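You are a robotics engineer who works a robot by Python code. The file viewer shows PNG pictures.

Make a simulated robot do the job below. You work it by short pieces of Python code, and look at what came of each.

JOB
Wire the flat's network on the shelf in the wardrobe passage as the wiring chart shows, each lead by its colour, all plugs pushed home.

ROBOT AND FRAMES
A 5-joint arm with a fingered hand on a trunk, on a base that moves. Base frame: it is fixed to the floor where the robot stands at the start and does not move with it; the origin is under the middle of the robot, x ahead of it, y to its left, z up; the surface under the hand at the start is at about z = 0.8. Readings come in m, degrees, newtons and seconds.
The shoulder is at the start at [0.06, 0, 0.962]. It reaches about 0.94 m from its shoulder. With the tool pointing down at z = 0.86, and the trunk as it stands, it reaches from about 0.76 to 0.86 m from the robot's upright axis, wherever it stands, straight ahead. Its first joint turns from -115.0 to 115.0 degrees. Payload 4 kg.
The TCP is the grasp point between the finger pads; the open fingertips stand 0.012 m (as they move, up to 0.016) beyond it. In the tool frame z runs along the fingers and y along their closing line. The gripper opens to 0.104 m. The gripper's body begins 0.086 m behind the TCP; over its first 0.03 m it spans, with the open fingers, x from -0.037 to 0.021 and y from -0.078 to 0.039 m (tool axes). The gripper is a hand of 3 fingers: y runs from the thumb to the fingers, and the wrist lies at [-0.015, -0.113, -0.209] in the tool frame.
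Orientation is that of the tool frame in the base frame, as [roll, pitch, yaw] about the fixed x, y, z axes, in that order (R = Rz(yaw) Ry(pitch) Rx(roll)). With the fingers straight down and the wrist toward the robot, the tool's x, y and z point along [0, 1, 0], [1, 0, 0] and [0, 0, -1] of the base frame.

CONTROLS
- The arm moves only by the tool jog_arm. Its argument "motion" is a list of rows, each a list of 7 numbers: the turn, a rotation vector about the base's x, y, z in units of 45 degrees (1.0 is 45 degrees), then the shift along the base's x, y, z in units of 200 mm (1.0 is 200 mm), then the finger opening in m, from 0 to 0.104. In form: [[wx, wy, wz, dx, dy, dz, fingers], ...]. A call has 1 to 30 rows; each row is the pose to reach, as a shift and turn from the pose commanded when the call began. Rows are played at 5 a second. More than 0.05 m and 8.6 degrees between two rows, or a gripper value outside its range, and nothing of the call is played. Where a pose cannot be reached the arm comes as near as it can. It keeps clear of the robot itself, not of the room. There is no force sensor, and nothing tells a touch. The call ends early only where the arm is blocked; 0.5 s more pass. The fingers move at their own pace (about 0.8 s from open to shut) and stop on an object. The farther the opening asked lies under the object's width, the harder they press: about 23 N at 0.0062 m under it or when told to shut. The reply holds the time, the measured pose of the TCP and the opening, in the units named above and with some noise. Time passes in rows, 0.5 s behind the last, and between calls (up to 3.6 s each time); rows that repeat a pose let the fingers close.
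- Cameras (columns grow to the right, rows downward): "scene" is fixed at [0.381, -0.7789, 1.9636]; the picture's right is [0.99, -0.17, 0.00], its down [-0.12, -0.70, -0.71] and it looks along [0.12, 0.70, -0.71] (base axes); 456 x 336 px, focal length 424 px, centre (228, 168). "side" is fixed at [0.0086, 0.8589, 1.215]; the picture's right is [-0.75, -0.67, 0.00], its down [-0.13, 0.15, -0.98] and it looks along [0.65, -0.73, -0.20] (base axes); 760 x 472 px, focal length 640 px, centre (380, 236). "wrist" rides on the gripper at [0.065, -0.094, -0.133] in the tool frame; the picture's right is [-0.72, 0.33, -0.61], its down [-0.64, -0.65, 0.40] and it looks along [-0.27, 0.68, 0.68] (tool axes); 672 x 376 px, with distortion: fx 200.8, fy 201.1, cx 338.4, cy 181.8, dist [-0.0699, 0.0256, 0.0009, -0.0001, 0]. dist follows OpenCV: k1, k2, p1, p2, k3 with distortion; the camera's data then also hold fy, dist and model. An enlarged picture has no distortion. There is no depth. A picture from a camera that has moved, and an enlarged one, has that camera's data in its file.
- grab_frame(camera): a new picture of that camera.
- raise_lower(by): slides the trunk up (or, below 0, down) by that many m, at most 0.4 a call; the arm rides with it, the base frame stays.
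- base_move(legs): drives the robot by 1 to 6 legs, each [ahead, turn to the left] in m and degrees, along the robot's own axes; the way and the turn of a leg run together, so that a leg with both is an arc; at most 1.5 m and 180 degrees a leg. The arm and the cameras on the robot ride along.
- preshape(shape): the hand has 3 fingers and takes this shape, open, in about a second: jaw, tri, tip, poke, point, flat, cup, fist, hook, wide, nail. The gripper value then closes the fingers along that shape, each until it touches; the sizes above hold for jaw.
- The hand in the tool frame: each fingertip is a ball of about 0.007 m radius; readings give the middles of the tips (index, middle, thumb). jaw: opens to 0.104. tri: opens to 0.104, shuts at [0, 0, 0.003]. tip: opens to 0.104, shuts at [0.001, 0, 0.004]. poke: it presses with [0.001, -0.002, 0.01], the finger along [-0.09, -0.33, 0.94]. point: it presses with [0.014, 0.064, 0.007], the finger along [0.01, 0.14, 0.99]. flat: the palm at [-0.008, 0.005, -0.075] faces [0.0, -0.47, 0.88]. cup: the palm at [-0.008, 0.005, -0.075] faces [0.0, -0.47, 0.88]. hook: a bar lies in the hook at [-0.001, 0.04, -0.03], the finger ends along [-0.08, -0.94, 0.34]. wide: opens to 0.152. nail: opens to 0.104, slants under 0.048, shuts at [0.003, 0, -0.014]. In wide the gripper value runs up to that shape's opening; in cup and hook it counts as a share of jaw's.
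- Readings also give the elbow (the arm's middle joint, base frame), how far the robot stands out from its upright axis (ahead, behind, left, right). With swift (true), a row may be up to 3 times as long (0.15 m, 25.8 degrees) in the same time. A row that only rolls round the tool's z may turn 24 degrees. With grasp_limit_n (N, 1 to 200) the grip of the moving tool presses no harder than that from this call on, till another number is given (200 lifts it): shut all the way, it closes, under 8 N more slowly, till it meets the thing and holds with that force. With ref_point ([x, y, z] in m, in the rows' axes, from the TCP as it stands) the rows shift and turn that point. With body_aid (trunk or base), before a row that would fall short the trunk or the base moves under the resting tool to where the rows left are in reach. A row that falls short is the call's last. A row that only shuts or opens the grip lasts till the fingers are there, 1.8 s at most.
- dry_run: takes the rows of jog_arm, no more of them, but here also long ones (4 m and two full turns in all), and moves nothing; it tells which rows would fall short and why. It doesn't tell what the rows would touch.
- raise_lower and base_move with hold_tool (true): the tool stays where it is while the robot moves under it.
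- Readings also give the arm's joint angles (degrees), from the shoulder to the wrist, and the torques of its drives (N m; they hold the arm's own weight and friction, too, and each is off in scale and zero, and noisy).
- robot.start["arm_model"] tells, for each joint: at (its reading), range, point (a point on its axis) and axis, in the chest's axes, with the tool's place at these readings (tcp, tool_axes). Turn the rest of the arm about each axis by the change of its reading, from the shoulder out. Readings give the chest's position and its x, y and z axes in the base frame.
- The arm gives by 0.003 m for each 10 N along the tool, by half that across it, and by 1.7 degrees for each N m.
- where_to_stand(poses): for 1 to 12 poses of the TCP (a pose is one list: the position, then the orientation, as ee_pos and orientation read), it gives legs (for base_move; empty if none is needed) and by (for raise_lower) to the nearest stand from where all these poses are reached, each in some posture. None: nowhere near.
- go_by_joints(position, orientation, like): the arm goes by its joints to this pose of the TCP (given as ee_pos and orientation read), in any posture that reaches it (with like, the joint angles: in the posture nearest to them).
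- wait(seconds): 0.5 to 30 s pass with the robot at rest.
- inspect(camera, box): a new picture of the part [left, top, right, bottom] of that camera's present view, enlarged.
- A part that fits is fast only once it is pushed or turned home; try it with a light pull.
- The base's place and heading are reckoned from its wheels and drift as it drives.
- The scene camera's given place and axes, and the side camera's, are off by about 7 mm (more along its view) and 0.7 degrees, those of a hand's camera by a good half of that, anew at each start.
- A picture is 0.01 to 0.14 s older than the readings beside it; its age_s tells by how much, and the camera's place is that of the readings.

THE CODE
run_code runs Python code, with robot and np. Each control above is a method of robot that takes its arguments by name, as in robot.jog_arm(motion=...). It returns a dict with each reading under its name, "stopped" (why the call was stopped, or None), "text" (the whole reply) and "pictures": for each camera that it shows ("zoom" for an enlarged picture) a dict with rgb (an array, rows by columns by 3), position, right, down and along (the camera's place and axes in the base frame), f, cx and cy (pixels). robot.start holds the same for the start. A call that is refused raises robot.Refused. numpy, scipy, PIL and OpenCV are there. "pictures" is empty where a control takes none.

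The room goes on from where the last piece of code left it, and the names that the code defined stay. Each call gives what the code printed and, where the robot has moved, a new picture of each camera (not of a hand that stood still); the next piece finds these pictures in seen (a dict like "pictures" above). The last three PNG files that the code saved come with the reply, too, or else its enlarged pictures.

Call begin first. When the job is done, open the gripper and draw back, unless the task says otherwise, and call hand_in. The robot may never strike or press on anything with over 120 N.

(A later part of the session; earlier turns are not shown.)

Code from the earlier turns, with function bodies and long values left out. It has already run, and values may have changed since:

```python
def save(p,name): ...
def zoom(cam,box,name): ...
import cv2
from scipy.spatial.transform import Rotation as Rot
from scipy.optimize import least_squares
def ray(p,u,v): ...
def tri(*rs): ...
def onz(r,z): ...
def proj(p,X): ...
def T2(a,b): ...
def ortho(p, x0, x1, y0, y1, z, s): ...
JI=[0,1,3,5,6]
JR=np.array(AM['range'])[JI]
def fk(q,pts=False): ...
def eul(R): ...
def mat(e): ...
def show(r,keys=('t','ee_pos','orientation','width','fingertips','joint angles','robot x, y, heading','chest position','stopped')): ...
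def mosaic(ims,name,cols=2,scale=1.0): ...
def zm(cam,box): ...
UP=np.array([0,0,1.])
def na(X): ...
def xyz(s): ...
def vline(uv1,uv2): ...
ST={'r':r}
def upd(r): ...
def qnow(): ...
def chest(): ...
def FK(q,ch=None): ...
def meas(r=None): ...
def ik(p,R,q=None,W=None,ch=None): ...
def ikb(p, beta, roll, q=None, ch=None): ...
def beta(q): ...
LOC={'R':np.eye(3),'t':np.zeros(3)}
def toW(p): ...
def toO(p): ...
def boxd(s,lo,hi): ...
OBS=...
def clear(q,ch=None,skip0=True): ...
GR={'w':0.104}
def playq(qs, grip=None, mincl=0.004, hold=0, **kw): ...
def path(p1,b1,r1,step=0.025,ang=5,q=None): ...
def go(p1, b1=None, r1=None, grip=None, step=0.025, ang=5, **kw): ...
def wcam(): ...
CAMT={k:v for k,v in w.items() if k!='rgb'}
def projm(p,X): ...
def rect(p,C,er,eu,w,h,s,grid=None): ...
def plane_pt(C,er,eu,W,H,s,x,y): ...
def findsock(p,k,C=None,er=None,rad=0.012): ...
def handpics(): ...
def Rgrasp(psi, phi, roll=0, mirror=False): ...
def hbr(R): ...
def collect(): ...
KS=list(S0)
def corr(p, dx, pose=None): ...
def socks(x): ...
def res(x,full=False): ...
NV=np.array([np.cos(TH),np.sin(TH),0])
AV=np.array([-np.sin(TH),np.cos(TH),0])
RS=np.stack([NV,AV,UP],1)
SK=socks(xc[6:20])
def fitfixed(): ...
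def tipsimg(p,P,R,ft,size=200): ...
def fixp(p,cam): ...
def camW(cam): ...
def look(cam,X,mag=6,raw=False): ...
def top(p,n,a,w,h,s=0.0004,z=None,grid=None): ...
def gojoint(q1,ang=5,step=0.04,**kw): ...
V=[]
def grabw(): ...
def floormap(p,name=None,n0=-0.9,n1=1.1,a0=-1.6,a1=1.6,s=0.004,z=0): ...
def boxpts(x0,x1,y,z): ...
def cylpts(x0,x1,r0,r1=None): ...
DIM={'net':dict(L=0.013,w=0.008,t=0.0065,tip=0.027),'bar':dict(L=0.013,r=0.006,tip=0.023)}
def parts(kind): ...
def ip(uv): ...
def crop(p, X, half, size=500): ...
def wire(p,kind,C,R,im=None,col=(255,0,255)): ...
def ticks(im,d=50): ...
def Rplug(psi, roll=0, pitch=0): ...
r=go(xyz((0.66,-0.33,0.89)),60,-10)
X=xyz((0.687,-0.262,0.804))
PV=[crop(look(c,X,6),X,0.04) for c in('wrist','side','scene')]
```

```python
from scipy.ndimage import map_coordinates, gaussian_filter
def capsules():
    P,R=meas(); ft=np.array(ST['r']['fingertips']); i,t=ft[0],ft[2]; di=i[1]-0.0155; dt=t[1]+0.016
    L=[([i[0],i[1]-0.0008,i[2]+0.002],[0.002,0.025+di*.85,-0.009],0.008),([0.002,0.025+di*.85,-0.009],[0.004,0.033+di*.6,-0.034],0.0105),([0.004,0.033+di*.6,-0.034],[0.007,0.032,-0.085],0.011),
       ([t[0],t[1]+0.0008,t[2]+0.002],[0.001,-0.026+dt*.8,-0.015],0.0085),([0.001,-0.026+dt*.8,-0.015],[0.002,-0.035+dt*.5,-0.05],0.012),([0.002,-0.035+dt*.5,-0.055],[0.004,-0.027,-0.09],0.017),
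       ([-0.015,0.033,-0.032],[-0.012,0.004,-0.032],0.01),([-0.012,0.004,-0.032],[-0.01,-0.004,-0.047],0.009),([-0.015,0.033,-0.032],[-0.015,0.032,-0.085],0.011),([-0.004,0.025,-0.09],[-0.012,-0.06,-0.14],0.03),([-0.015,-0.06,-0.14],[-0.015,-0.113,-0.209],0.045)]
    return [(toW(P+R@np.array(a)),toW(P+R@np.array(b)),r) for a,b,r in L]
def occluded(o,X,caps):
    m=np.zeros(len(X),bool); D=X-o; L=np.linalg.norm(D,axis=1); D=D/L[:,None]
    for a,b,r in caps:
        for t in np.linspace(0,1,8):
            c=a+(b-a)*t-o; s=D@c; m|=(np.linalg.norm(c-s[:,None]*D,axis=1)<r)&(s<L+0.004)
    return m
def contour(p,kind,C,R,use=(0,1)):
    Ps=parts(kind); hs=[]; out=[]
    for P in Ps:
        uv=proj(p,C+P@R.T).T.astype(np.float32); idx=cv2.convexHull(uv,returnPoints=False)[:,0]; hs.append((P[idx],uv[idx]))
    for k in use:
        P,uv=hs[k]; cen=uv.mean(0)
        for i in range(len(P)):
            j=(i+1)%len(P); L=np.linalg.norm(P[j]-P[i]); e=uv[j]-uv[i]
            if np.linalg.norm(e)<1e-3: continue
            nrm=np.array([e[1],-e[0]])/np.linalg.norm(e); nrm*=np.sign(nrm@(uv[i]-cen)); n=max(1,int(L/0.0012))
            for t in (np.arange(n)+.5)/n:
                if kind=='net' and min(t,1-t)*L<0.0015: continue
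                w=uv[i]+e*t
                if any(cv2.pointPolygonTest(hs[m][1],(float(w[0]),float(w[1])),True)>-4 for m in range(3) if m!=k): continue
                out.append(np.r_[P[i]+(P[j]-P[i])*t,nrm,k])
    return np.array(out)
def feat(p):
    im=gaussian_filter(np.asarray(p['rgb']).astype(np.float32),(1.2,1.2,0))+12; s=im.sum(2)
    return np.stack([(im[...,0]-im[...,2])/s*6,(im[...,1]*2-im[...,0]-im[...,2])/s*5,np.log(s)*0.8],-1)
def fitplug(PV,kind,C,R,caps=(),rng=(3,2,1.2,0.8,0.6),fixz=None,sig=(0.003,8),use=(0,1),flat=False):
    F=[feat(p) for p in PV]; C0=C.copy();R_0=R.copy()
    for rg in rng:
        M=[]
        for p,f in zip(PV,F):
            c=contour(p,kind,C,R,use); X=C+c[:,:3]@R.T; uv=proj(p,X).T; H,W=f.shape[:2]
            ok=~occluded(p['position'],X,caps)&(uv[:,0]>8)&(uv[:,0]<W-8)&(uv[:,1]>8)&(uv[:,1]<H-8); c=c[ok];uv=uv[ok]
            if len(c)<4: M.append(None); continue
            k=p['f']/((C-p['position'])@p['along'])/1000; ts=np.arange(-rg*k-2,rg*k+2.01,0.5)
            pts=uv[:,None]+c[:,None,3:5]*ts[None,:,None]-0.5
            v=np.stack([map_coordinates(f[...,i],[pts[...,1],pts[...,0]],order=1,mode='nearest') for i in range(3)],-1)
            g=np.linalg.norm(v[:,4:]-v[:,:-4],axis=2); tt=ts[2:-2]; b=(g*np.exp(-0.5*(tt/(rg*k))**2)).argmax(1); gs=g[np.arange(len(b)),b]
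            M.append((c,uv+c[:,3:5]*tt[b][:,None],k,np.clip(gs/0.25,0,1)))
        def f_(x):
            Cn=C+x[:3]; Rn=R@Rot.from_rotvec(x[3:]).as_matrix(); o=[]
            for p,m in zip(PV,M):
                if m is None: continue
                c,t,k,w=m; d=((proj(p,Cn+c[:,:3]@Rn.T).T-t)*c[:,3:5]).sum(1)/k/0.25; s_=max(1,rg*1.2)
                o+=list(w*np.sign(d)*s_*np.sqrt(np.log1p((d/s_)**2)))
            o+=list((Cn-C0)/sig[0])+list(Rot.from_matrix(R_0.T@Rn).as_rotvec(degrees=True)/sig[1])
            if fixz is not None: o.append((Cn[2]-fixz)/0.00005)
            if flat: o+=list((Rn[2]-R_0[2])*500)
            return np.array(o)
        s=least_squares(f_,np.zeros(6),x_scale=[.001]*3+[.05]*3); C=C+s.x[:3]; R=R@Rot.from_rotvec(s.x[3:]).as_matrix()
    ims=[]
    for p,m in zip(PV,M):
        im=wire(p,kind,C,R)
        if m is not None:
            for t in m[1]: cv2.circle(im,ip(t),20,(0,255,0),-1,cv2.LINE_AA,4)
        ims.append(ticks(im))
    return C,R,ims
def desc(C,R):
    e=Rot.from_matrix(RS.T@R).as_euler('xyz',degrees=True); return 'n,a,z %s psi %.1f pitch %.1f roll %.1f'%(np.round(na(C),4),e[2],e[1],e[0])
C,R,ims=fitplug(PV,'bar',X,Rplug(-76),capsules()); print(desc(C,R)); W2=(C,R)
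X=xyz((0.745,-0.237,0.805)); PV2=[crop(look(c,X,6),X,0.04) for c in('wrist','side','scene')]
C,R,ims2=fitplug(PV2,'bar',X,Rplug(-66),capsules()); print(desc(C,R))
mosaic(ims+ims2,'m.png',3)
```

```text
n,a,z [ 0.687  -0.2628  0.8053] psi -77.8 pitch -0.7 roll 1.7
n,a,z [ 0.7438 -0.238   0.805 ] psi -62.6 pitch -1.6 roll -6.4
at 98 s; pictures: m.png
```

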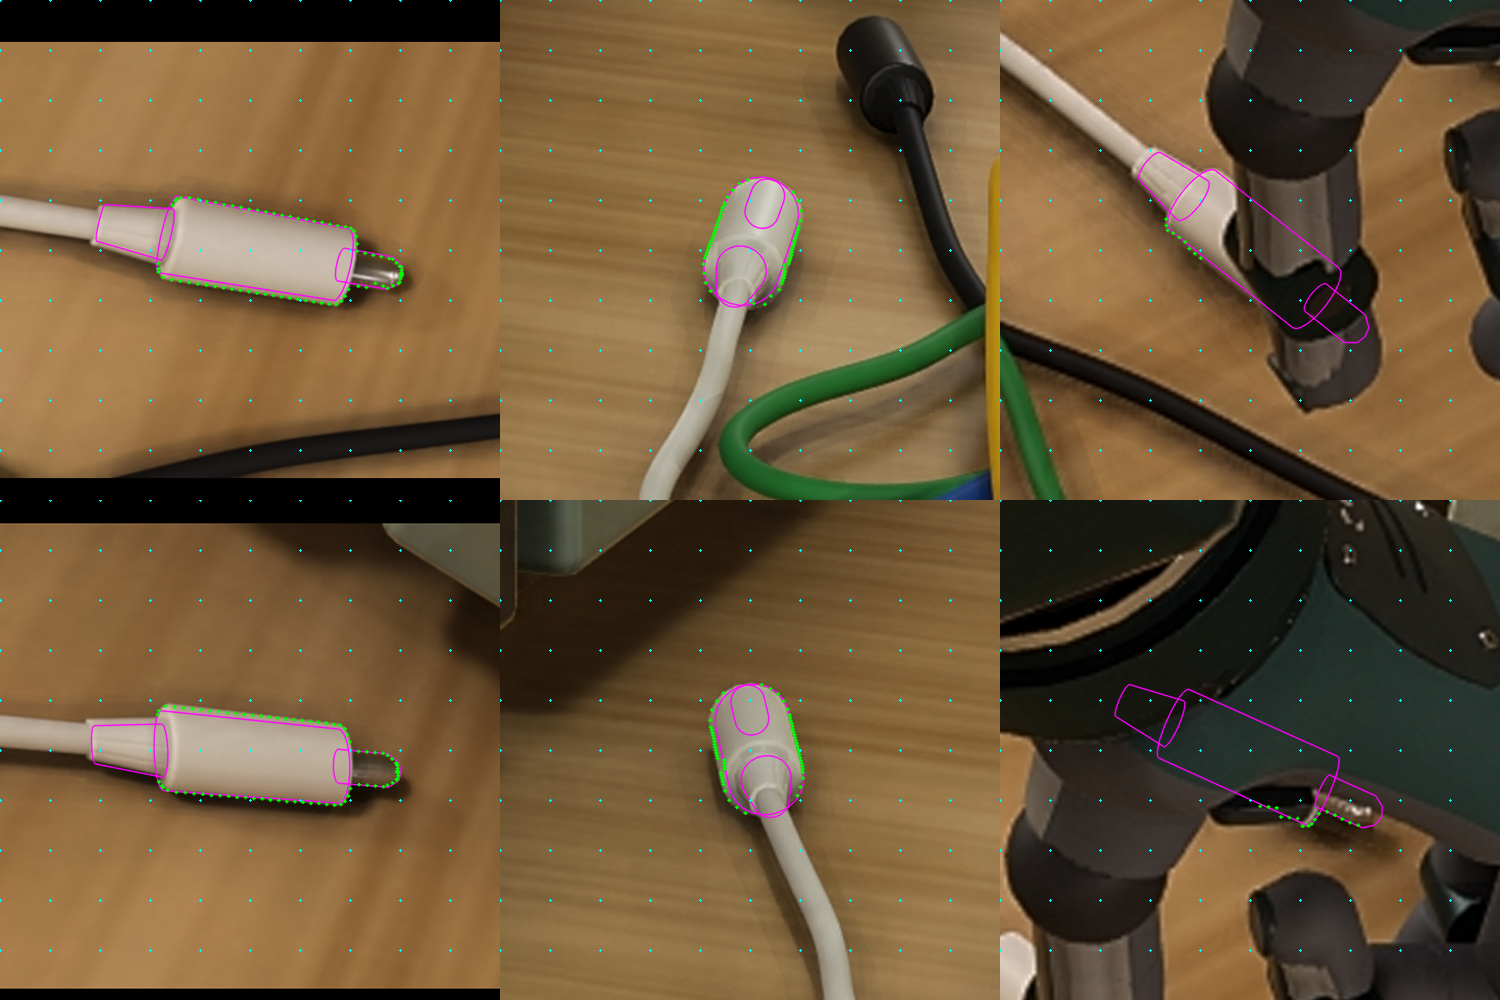

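```python
DIM['bar']['r']=0.0064; ZT=0.799; OBS['shelf'][1][2]=ZT
PIN=np.array([0,0,0.0045])
def FKW(q,ch=None):
    p,R=FK(q,ch); return toW(p+OFF['p']),LOC['R']@OFF['R']@R
OFF={'p':np.zeros(3),'R':np.eye(3)}
def sync():
    p,R=meas(); pf,Rf=FK(qnow()); OFF['p']=p-pf; OFF['R']=R@Rf.T
def measW(): p,R=meas(); return toW(p),LOC['R']@R
def solve(fun,q=None,ch=None):
    q=qnow() if q is None else np.array(q,float)
    s=least_squares(lambda q:fun(*FKW(q,ch)),np.clip(q,JR[:,0]+.01,JR[:,1]-.01),bounds=(JR[:,0],JR[:,1])); return s.x,s.fun
def grasp_q(X,axis,mirror,q=None,ch=None,tilt=0):
    axis=axis*[1,1,0]/np.linalg.norm(axis[:2]); y=np.cross(axis,UP)*(-1 if mirror else 1); y=Rot.from_rotvec(axis*np.radians(tilt)).as_matrix()@y
    if q is None: q=qnow().copy(); q[4]=-45 if mirror else 45
    q,e=solve(lambda p,R:np.r_[(p+R@PIN-X)*1000,(R[:,1]-y)*57],q,ch); R=FKW(q,ch)[1]
    return q,np.degrees(np.arctan2(R[:,2]@axis,-R[2,2])),np.linalg.norm(e)
def goq(q,**kw):
    # straight line of the TCP to the pose of q
    q_=qnow(); return playq(path(FK(q)[0],beta(q),q[4],kw.pop('step',0.025),kw.pop('ang',5),q_),**kw)
def pinch(): p,R=measW(); return p+R@PIN
def tips(): p,R=measW(); ft=np.array(ST['r']['fingertips']); return np.array([na(p+R@ft[0]),na(p+R@ft[2])])
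sync(); C,R=W2; XG=C-R[:,0]*0.003; XG[2]=ZT+0.008
q,phi,e=grasp_q(XG,R[:,0],True); print(q,phi,e,clear(q))
q,phi,e=grasp_q(XG+UP*0.06,R[:,0],True); goq(q,grip=0.03); sync()
q,phi,e=grasp_q(XG+UP*0.015,R[:,0],True); r=goq(q,step=0.015); sync(); show(r); print(na(pinch()),na(XG),tips(),r['joint torques'])
def views(X,cams=('wrist','side','scene'),half=0.04,mag=6,size=500): return [crop(look(c,X,mag),X,half,size) for c in cams]
PV=views(XG); mosaic([wire(p,'bar',C,R) for p in PV],'m.png',3)
```

```text
[ -1.4452  38.1571  92.4231   4.5017 -41.029 ] 27.693838092336502 2.5744885617461976e-13 (np.float64(0.0318), 'h1', 'shelf')
{'t': 102.5, 'ee_pos': [0.7319, 0.0059, 0.8243], 'orientation': [-180.0, 27.6, 123.1], 'width': 0.0291, 'fingertips': [[0.0008, 0.0219, 0.0037], [-0.01, -0.0038, -0.0467], [0.0009, -0.023, 0.0032]], 'joint angles': [-1.5, 36.7, 0.0, 92.5, 0.0, 5.9, -41.0], 'robot x, y, heading': [0.0023, -0.0009, 0.1], 'chest position': [-0.0002, 0.0002, 0.9629], 'stopped': None}
[ 0.686  -0.2584  0.8203] [ 0.6864 -0.2599  0.807 ] [[ 0.7072 -0.2527  0.8207]
 [ 0.6632 -0.2618  0.821 ]] [0.07, -12.79, -0.32, -8.19, 0.05, -0.89, 0.02]
at 102 s; pictures: scene, wrist, side, m.png
```

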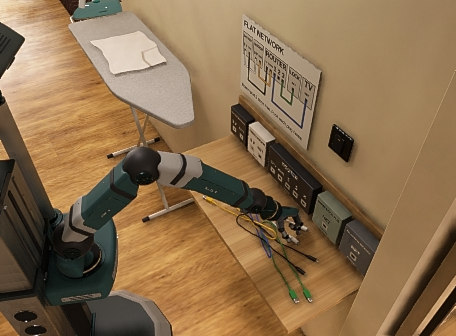

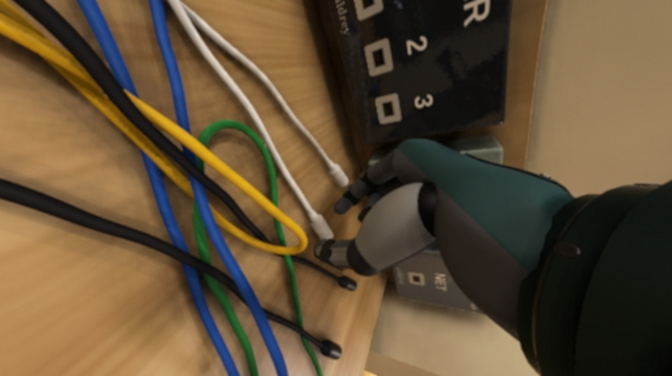

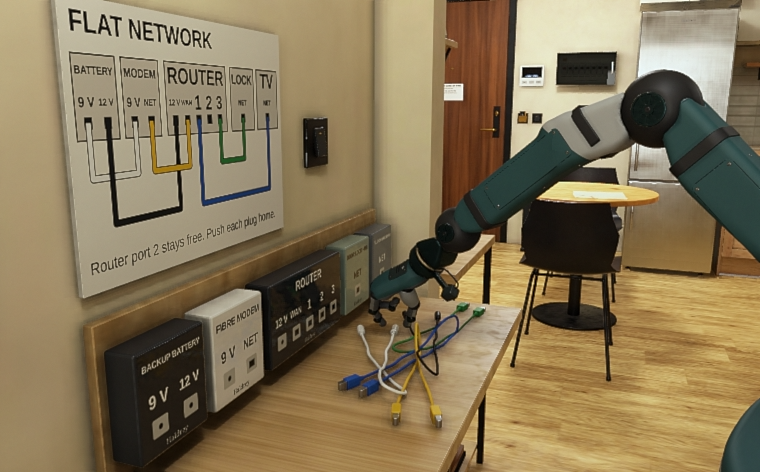

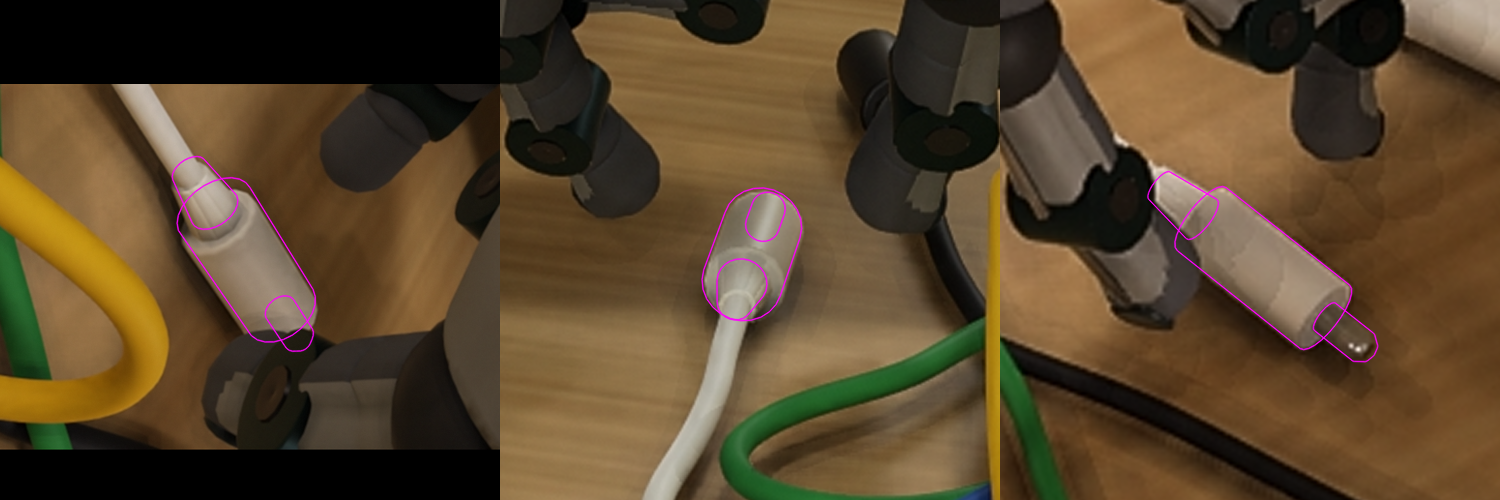

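```python
def shift(d,grip=None,n=None,hold=0,**kw):
    # small shift in world axes, keeping beta and roll
    d=LOC['R'].T@np.asarray(d,float); q=qnow(); st=0.02 if n is None else np.linalg.norm(d)/n+1e-9
    r=playq(path(FK(q)[0]+d,beta(q),q[4],st),grip,hold=hold,**kw); sync(); return r
for dz in (0.005,0.002,0.0):
    r=shift(XG+UP*dz-pinch(),n=2); print(na(pinch()),np.round(r['fingertips'],4).tolist(),r['joint torques'])
PV=views(XG); mosaic([wire(p,'bar',C,R) for p in PV],'m.png',3)
```

```text
[ 0.6872 -0.2606  0.811 ] [[0.0008, 0.0219, 0.0037], [-0.01, -0.0038, -0.0467], [0.0009, -0.023, 0.0032]] [-0.01, -13.16, -0.1, -8.15, 0.06, -0.9, -0.03]
[ 0.6875 -0.2596  0.8111] [[0.0008, 0.0219, 0.0037], [-0.01, -0.0038, -0.0467], [0.0009, -0.023, 0.0032]] [0.18, -12.93, -0.07, -8.53, 0.07, -0.9, -0.01]
[ 0.6852 -0.2588  0.8073] [[0.0008, 0.0219, 0.0037], [-0.01, -0.0038, -0.0467], [-0.0007, -0.0232, 0.0029]] [-0.15, -11.33, -0.23, -6.51, 0.06, -0.16, 0.01]
at 105 s; pictures: scene, wrist, side, m.png
```

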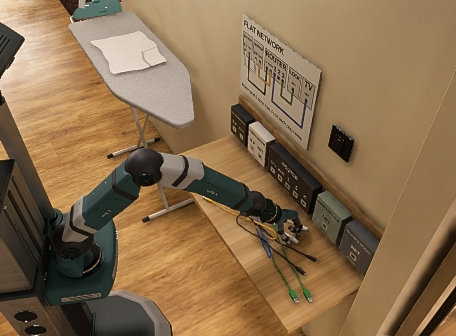

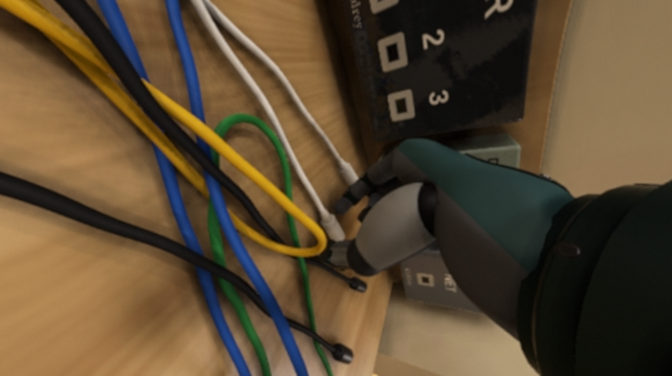

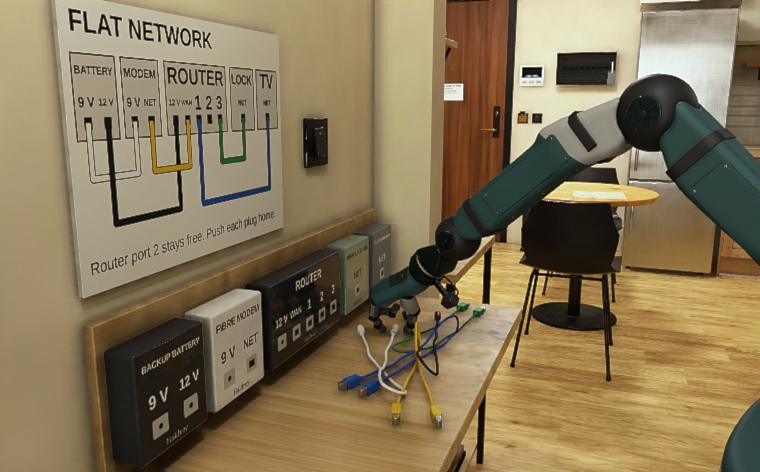

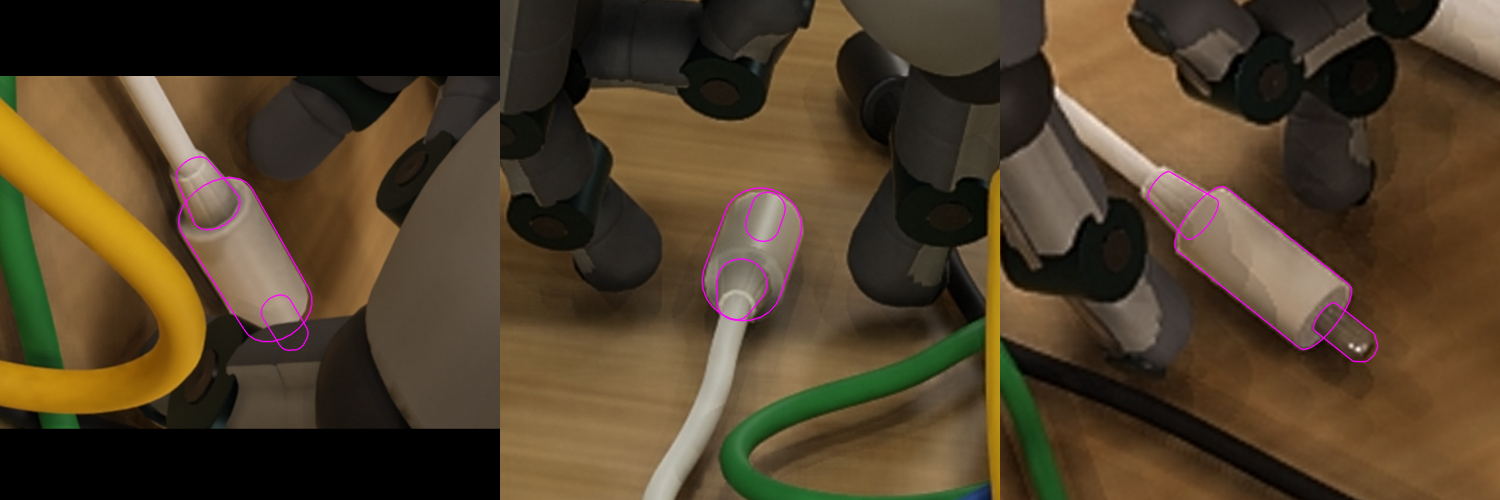

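```python
def grip(w,n=1,**kw):
    ws=np.linspace(GR['w'],w,n+1)[1:]; GR['w']=w
    r=upd(robot.jog_arm(motion=[[0,0,0,0,0,0,float(x)] for x in ws]+[[0,0,0,0,0,0,float(w)]],**kw)); sync(); return r
def st(r=None):
    r=r or ST['r']; print('pinch',na(pinch()),'w',r['width'],'tips',np.round(np.array(r['fingertips'])[[0,2]]*1000,1).tolist(),'tq',np.array(r['joint torques'])[JI],r['stopped'] or '')
shift(UP*0.0007); st()
grip(0.0,1,grasp_limit_n=7); st()
PV=views(XG); mosaic([wire(p,'bar',C,R) for p in PV],'m.png',3)
```

```text
pinch [ 0.6839 -0.2592  0.8079] w 0.0274 tips [[-1.3, 22.0, 5.2], [-0.2, -23.0, 3.4]] tq [ -0.18 -12.    -6.4   -0.6    0.06] 
pinch [ 0.6847 -0.2592  0.808 ] w 0.0131 tips [[0.2, 14.9, 4.6], [0.1, -15.1, 4.2]] tq [ -0.29 -11.86  -5.62  -0.05   0.06]
at 107 s; pictures: scene, wrist, side, m.png
```

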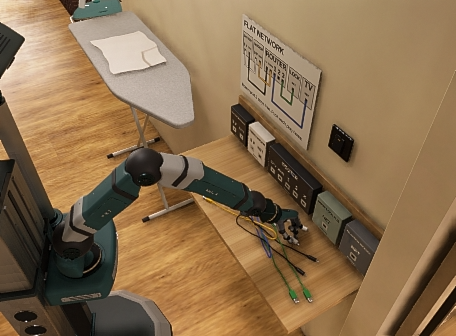

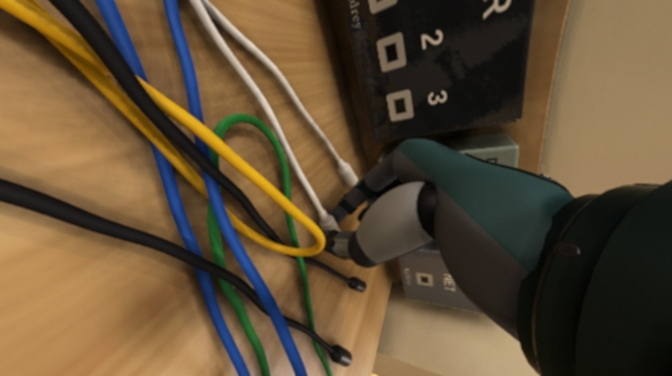

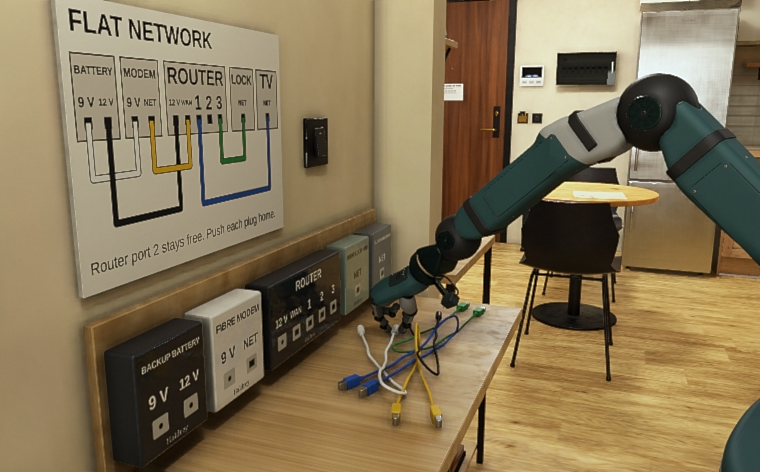

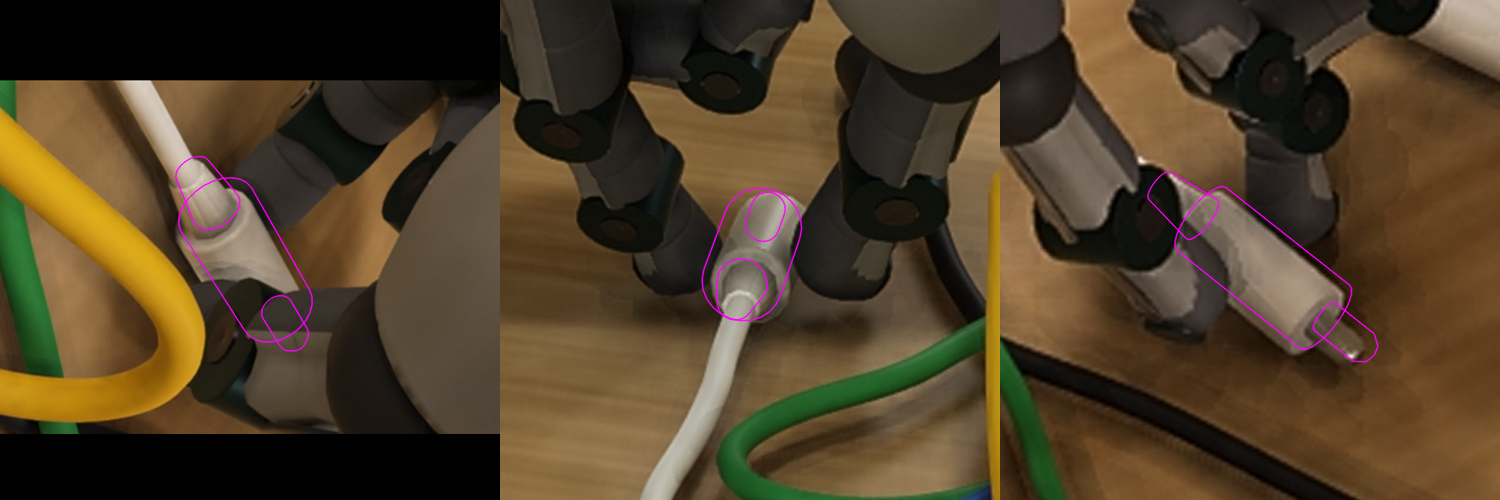

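```python
P_,R_=measW(); IH={'kind':'bar','C':R_.T@(C-P_),'R':R_.T@R}
def plugW(P_=None,R_=None):
    if P_ is None: P_,R_=measW()
    return P_+R_@IH['C'],R_@IH['R']
def ihdesc():
    a=IH['R'][:,0]; return 'in hand: C %s phi %.1f skew %.1f'%(np.round(IH['C']*1000,1),np.degrees(np.arctan2(a[2],abs(a[0]))),np.degrees(np.arcsin(a[1])))
def measure(cams=('wrist','side','scene'),name='m.png',store=True,half=0.035,**kw):
    global PV
    C,R=plugW(); PV=views(C+R[:,0]*0.004,cams,half); C,R,ims=fitplug(PV,IH['kind'],C,R,capsules(),**kw)
    if store:
        P_,R_=measW(); IH['C']=R_.T@(C-P_); IH['R']=R_.T@R
    print(desc(C,R),'|',ihdesc()); mosaic(ims,name,3); return C,R
print(ihdesc())
shift(UP*0.032,n=5); st(); measure();
```

```text
in hand: C [-2.3  1.4  8.8] phi 27.0 skew 0.2
pinch [ 0.6847 -0.2589  0.8394] w 0.0056 tips [[0.6, 9.0, 4.8], [0.1, -14.1, 2.4]] tq [ -0.21 -12.96  -8.43  -0.78  -0.01] 
n,a,z [ 0.6835 -0.261   0.8351] psi -75.2 pitch 0.4 roll 7.3 | in hand: C [ 0.4 -1.6  9.1] phi 28.0 skew 2.8
at 108 s; pictures: scene, wrist, side, m.png
```

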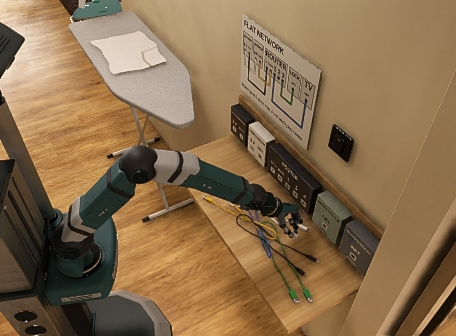

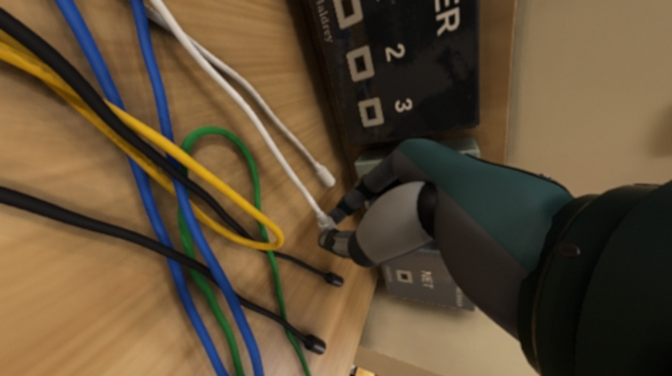

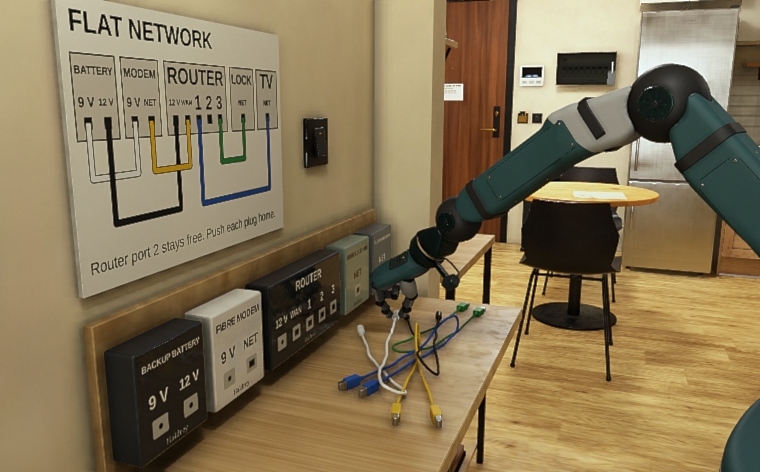

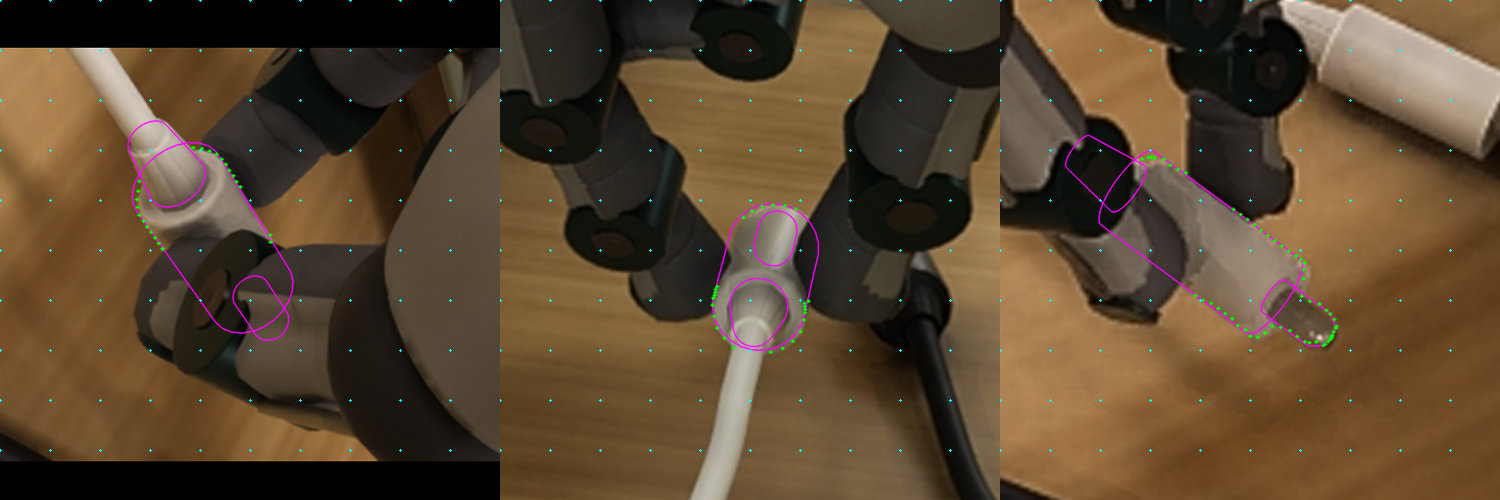

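```python
for i in range(3):
    upd(robot.wait(seconds=3)); st()
measure();
```

```text
pinch [ 0.6847 -0.259   0.8389] w 0.0055 tips [[0.6, 9.0, 4.8], [0.8, -13.2, 3.2]] tq [ -0.18 -12.99  -8.3   -0.9   -0.03] 
pinch [ 0.6847 -0.259   0.8389] w 0.0041 tips [[0.3, 9.6, 5.5], [0.4, -12.9, 3.4]] tq [ -0.27 -12.9   -8.72  -0.83   0.  ] 
pinch [ 0.6847 -0.259   0.8389] w 0.0041 tips [[0.3, 9.6, 5.5], [0.4, -12.9, 3.4]] tq [  0.1  -13.25  -8.35  -0.85   0.05] 
n,a,z [ 0.684  -0.2612  0.8343] psi -77.4 pitch -0.5 roll 2.4 | in hand: C [ 0.3 -1.1  9.5] phi 27.1 skew 0.6
at 117 s; pictures: scene, wrist, side, m.png
```

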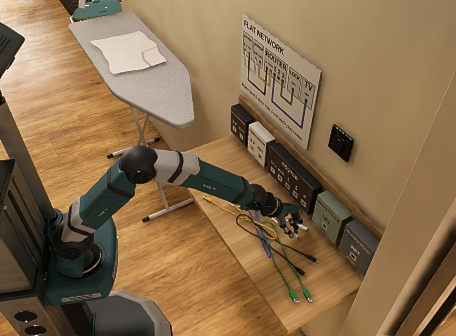

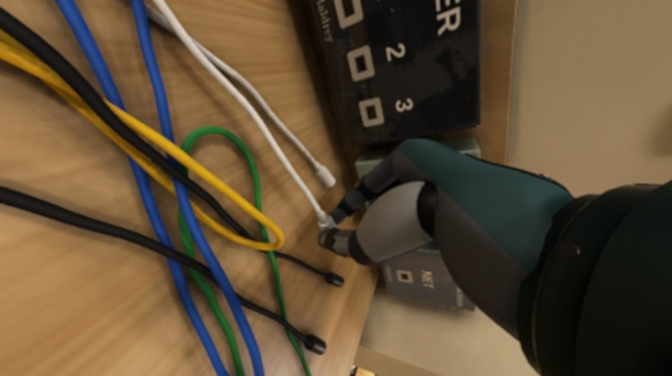

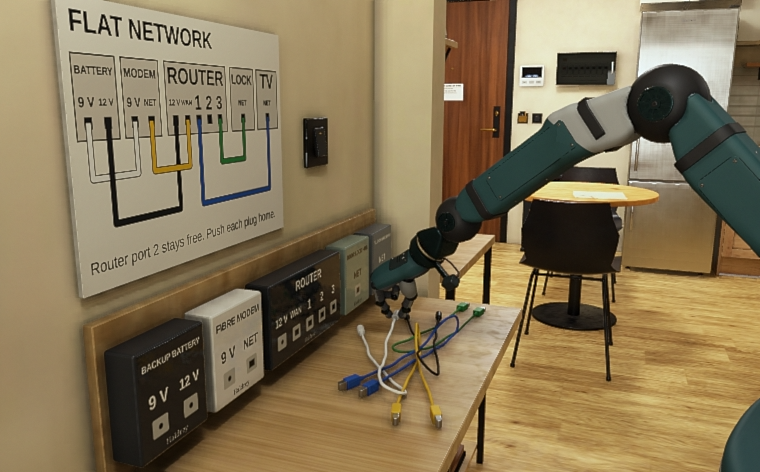

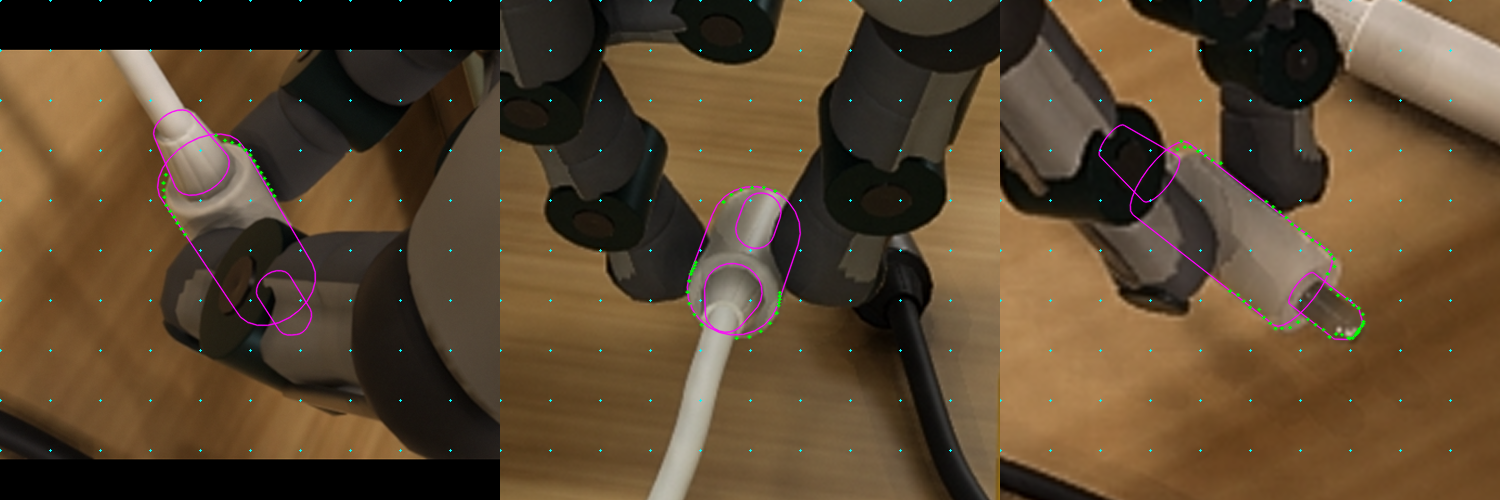

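```python
def tipW(P_=None,R_=None):
    C,R=plugW(P_,R_); return C+R[:,0]*DIM[IH['kind']]['tip']
def plug_q(Xtip,axis,q=None,ch=None,wide=None,wr=0.0):
    def f(p,R):
        C,Rp=plugW(p,R); o=np.r_[(C+Rp[:,0]*DIM[IH['kind']]['tip']-Xtip)*1000,(Rp[:,0]-axis)*57]
        return o if wide is None else np.r_[o,wr*57*(Rp[:,1]@np.cross(axis,wide))]
    q,e=solve(f,q,ch); return q,e
for k in('M9','B9'):
    q,e=plug_q(SK[k]-NV*0.03,NV,[-30,30,80,40,-100]); print(k,q,beta(q),np.linalg.norm(e),clear(q))
    q2,e=plug_q(SK[k]+NV*0.01,NV,q); print(k,q2,beta(q2),np.linalg.norm(e),clear(q2))
shift(UP*0.05-NV*0.01); st()
r=go(xyz((0.66,-0.08,0.93)),58,-70); sync(); st()
```

```text
M9 [-38.0132  43.3044  67.2583  46.5119 -88.2821] 67.06881854272231 1.3749637691954617e-13 (np.float64(0.0494), 'h3', 'dev')
M9 [-37.1055  52.0283  51.675   53.4851 -89.2662] 67.1826036163896 4.913163844845782e-13 (np.float64(0.0094), 'h3', 'dev')
B9 [-47.9076  53.3745  49.1054  52.8314 -77.4869] 65.30564004447561 4.2132895105429265e-12 (np.float64(0.0331), 'h4', 'iron')
B9 [-46.5937  72.8132  12.2945  70.3511 -78.9286] 65.45301023949543 0.13576249258371445 (np.float64(0.0098), 'h3', 'dev')
pinch [ 0.6758 -0.2601  0.8874] w 0.004 tips [[0.3, 9.6, 5.5], [0.4, -12.9, 3.4]] tq [  0.28 -13.15  -8.55  -0.95   0.01] 
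pinch [ 0.6614 -0.0823  0.9286] w 0.004 tips [[0.3, 9.6, 5.5], [0.4, -12.9, 3.4]] tq [ -0.62 -10.66  -9.08  -0.51   0.06]
at 121 s; pictures: scene, wrist, side
```

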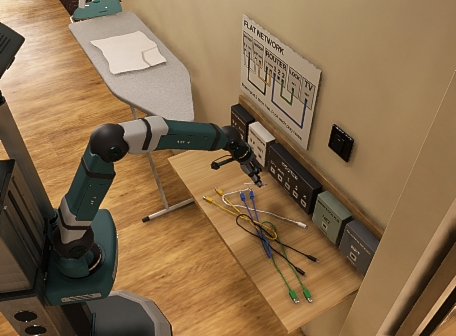

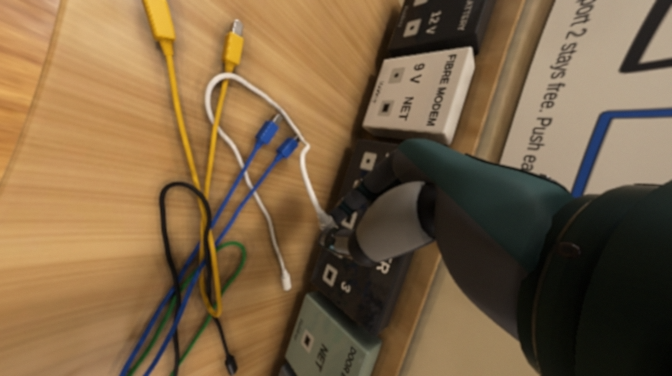

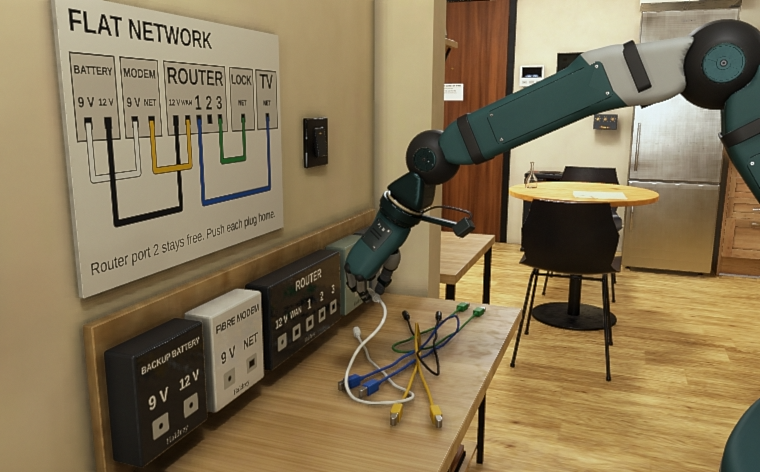

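```python
q,e=plug_q(xyz((0.68,0.19,0.92)),NV,[-30,30,80,40,-100]); goq(q); sync(); st()
q,e=plug_q(SK['M9']-NV*0.03,NV); goq(q); sync(); st()
measure();
```

```text
pinch [0.6535 0.1916 0.9248] w 0.004 tips [[0.3, 9.6, 5.5], [0.4, -12.9, 3.4]] tq [ -0.88 -12.41  -9.27  -0.43  -0.05] 
pinch [0.72   0.1437 0.8666] w 0.004 tips [[0.3, 9.6, 5.5], [0.4, -12.9, 3.4]] tq [ -0.44 -14.28  -8.84  -0.39  -0.01] 
n,a,z [0.7261 0.1434 0.8625] psi 1.1 pitch 1.5 roll -29.8 | in hand: C [-3.7  2.1 10.5] phi 27.8 skew 2.2
at 125 s; pictures: scene, wrist, side, m.png
```

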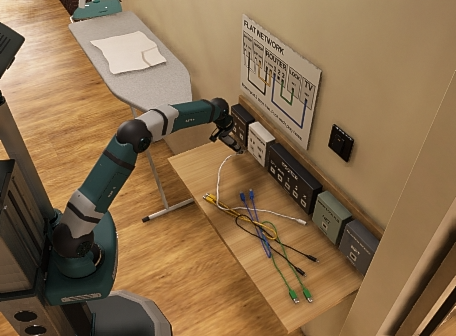

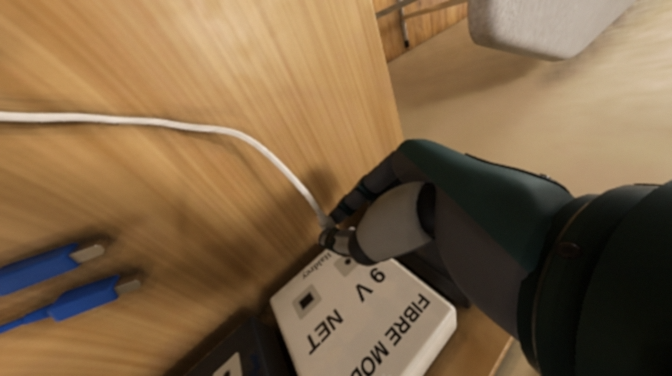

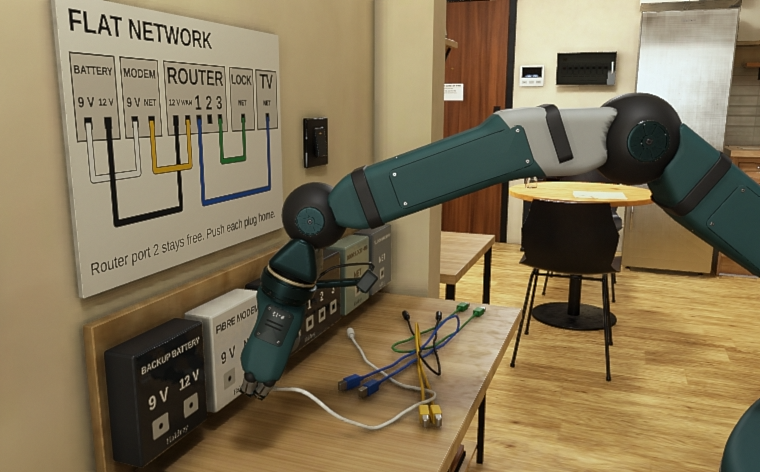

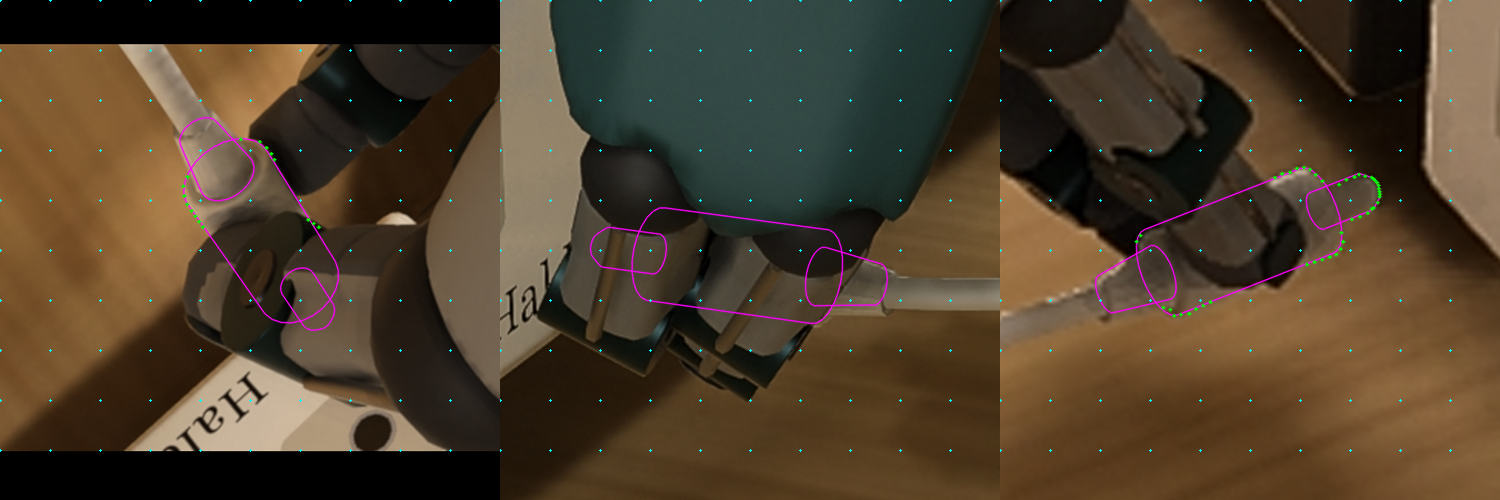

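```python
USED=set()
def relocate(free=False,rad=0.008,thr=0.93,verbose=True,maxn=6,mag=5):
    c=camW('wrist'); caps=capsules(); ob=[]
    for k in sorted(KS,key=lambda k:np.linalg.norm(SK[k]-c['position'])):
        if k in USED or len(ob)>=maxn: continue
        d=SK[k]-c['position']; L=np.linalg.norm(d)
        if d@c['along']<0.42*L or d@NV<0.2*L: continue
        u,v=proj(c,SK[k])
        if not(12<u<660 and 12<v<364): continue
        if occluded(c['position'],SK[k][None],[(a,b,r-0.003) for a,b,r in caps])[0]: continue
        p=look('wrist',SK[k],mag); uv,s_,X=findsock(p,k,rad=rad)
        if s_>thr: ob.append((k,ray(p,*uv),s_))
    if not ob: print('no socket seen'); return
    P=measW()[0]
    def f(x):
        Rx=Rot.from_rotvec(x[3:]).as_matrix(); o=[]
        for k,(o_,d),_ in ob: o+=list(np.cross(SK[k]-(Rx@(o_-P)+P+x[:3]),Rx@d)/0.00015)
        Rt=Rot.from_matrix(Rx@LOC['R']).as_rotvec(degrees=True); tz=(Rx@(P-P)+P+x[:3])[2]-meas()[0][2]
        return np.r_[o,x[:2]/(0.03 if free else 0.002),tz/0.0012,Rt[:2]/0.12,np.degrees(x[5])/(3 if free else 0.12)]
    s=least_squares(f,np.zeros(6),x_scale=0.001); x=s.x; Rx=Rot.from_rotvec(x[3:]).as_matrix()
    LOC['R']=Rx@LOC['R']; LOC['t']=Rx@(LOC['t']-P)+P+x[:3]
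    if verbose: print('reloc',[k for k,_,_ in ob],'d(n,a,z) mm',np.round(na(x[:3])*1000,1),'rot',np.round(np.degrees(x[3:]),2),'res mm',round(float(np.abs(s.fun[:-6]).max()*0.15),2))
    return len(ob)
IH['C']=np.array([0.3,-1.1,9.5])/1000
relocate(thr=0.85); C,R=plugW(); print(desc(C,R))
PV=views(C+R[:,0]*0.012,half=0.04); mosaic([ticks(wire(p,'bar',C,R)) for p in PV],'m.png',3)
```

```text
reloc ['MN'] d(n,a,z) mm [-0.3 -0.7 -0.1] rot [ 0.  0. -0.] res mm 0.0
n,a,z [0.7217 0.1396 0.8633] psi 1.1 pitch 1.5 roll -29.8
at 125 s; pictures: m.png
```

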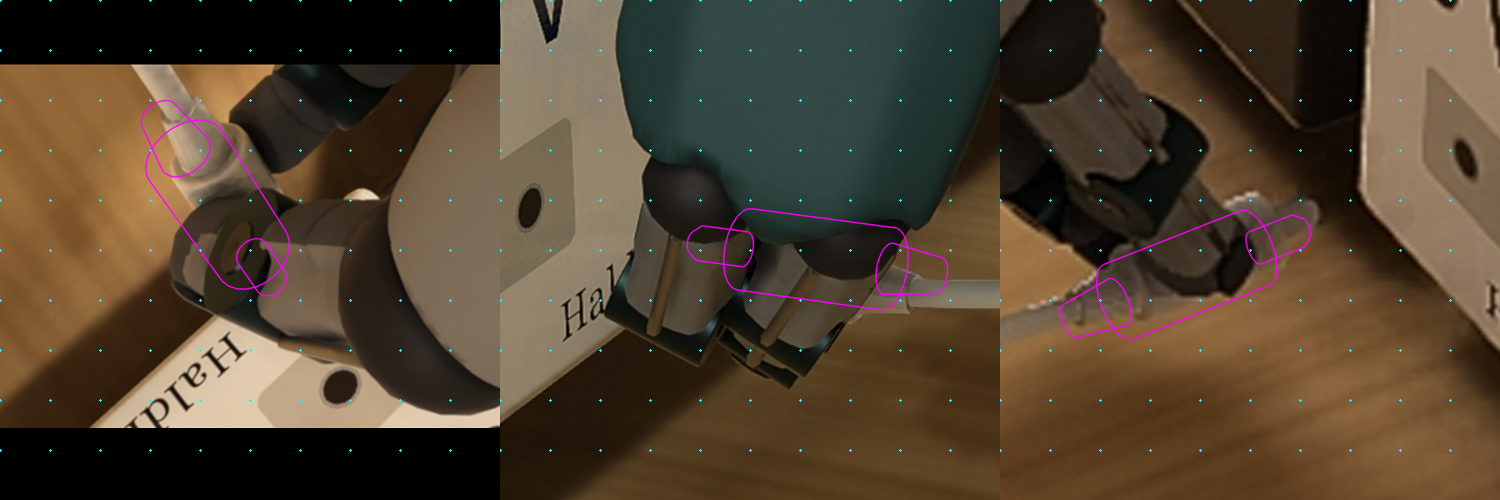

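```python
r=robot.inspect(camera='wrist',box=[280,190,392,253]); print(r.keys()); p=r['pictures']['zoom']
def pose_from(p):
    A_=np.stack([p['right'],p['down'],p['along']],1); B_=np.stack([CAMT['right'],CAMT['down'],CAMT['along']],1)
    U,_,Vt=np.linalg.svd(A_@B_.T); R=U@Vt; return p['position']-R@CAMT['position'],R
P1,R1=pose_from(p); print(P1,eul(R1),meas()[0],eul(meas()[1]))
r=robot.wait(seconds=0.5); print(r['ee_pos'],r['orientation'],r['fingertips'])
r2=robot.inspect(camera='wrist',box=[280,190,392,253]); P1,R1=pose_from(r2['pictures']['zoom']); print(P1,eul(R1))
mosaic([p],'m.png',1,0.3)
```

```text
dict_keys(['stopped', 'text', '5.92 times; it has an f, cx and cy of its own', 'pictures'])
[0.6186 0.3954 0.8695] [-143.7653   22.7394 -143.7859] [0.6182 0.3931 0.87  ] [-143.8   22.7 -143.8]
[0.6182, 0.3932, 0.8699] [-143.8, 22.7, -143.8] [[0.0003, 0.0096, 0.0055], [-0.0092, -0.0043, -0.054], [0.0004, -0.0129, 0.0034]]
[0.6186 0.3955 0.8695] [-143.7644   22.7477 -143.7771]
at 126 s; pictures: scene, wrist, side, m.png
```

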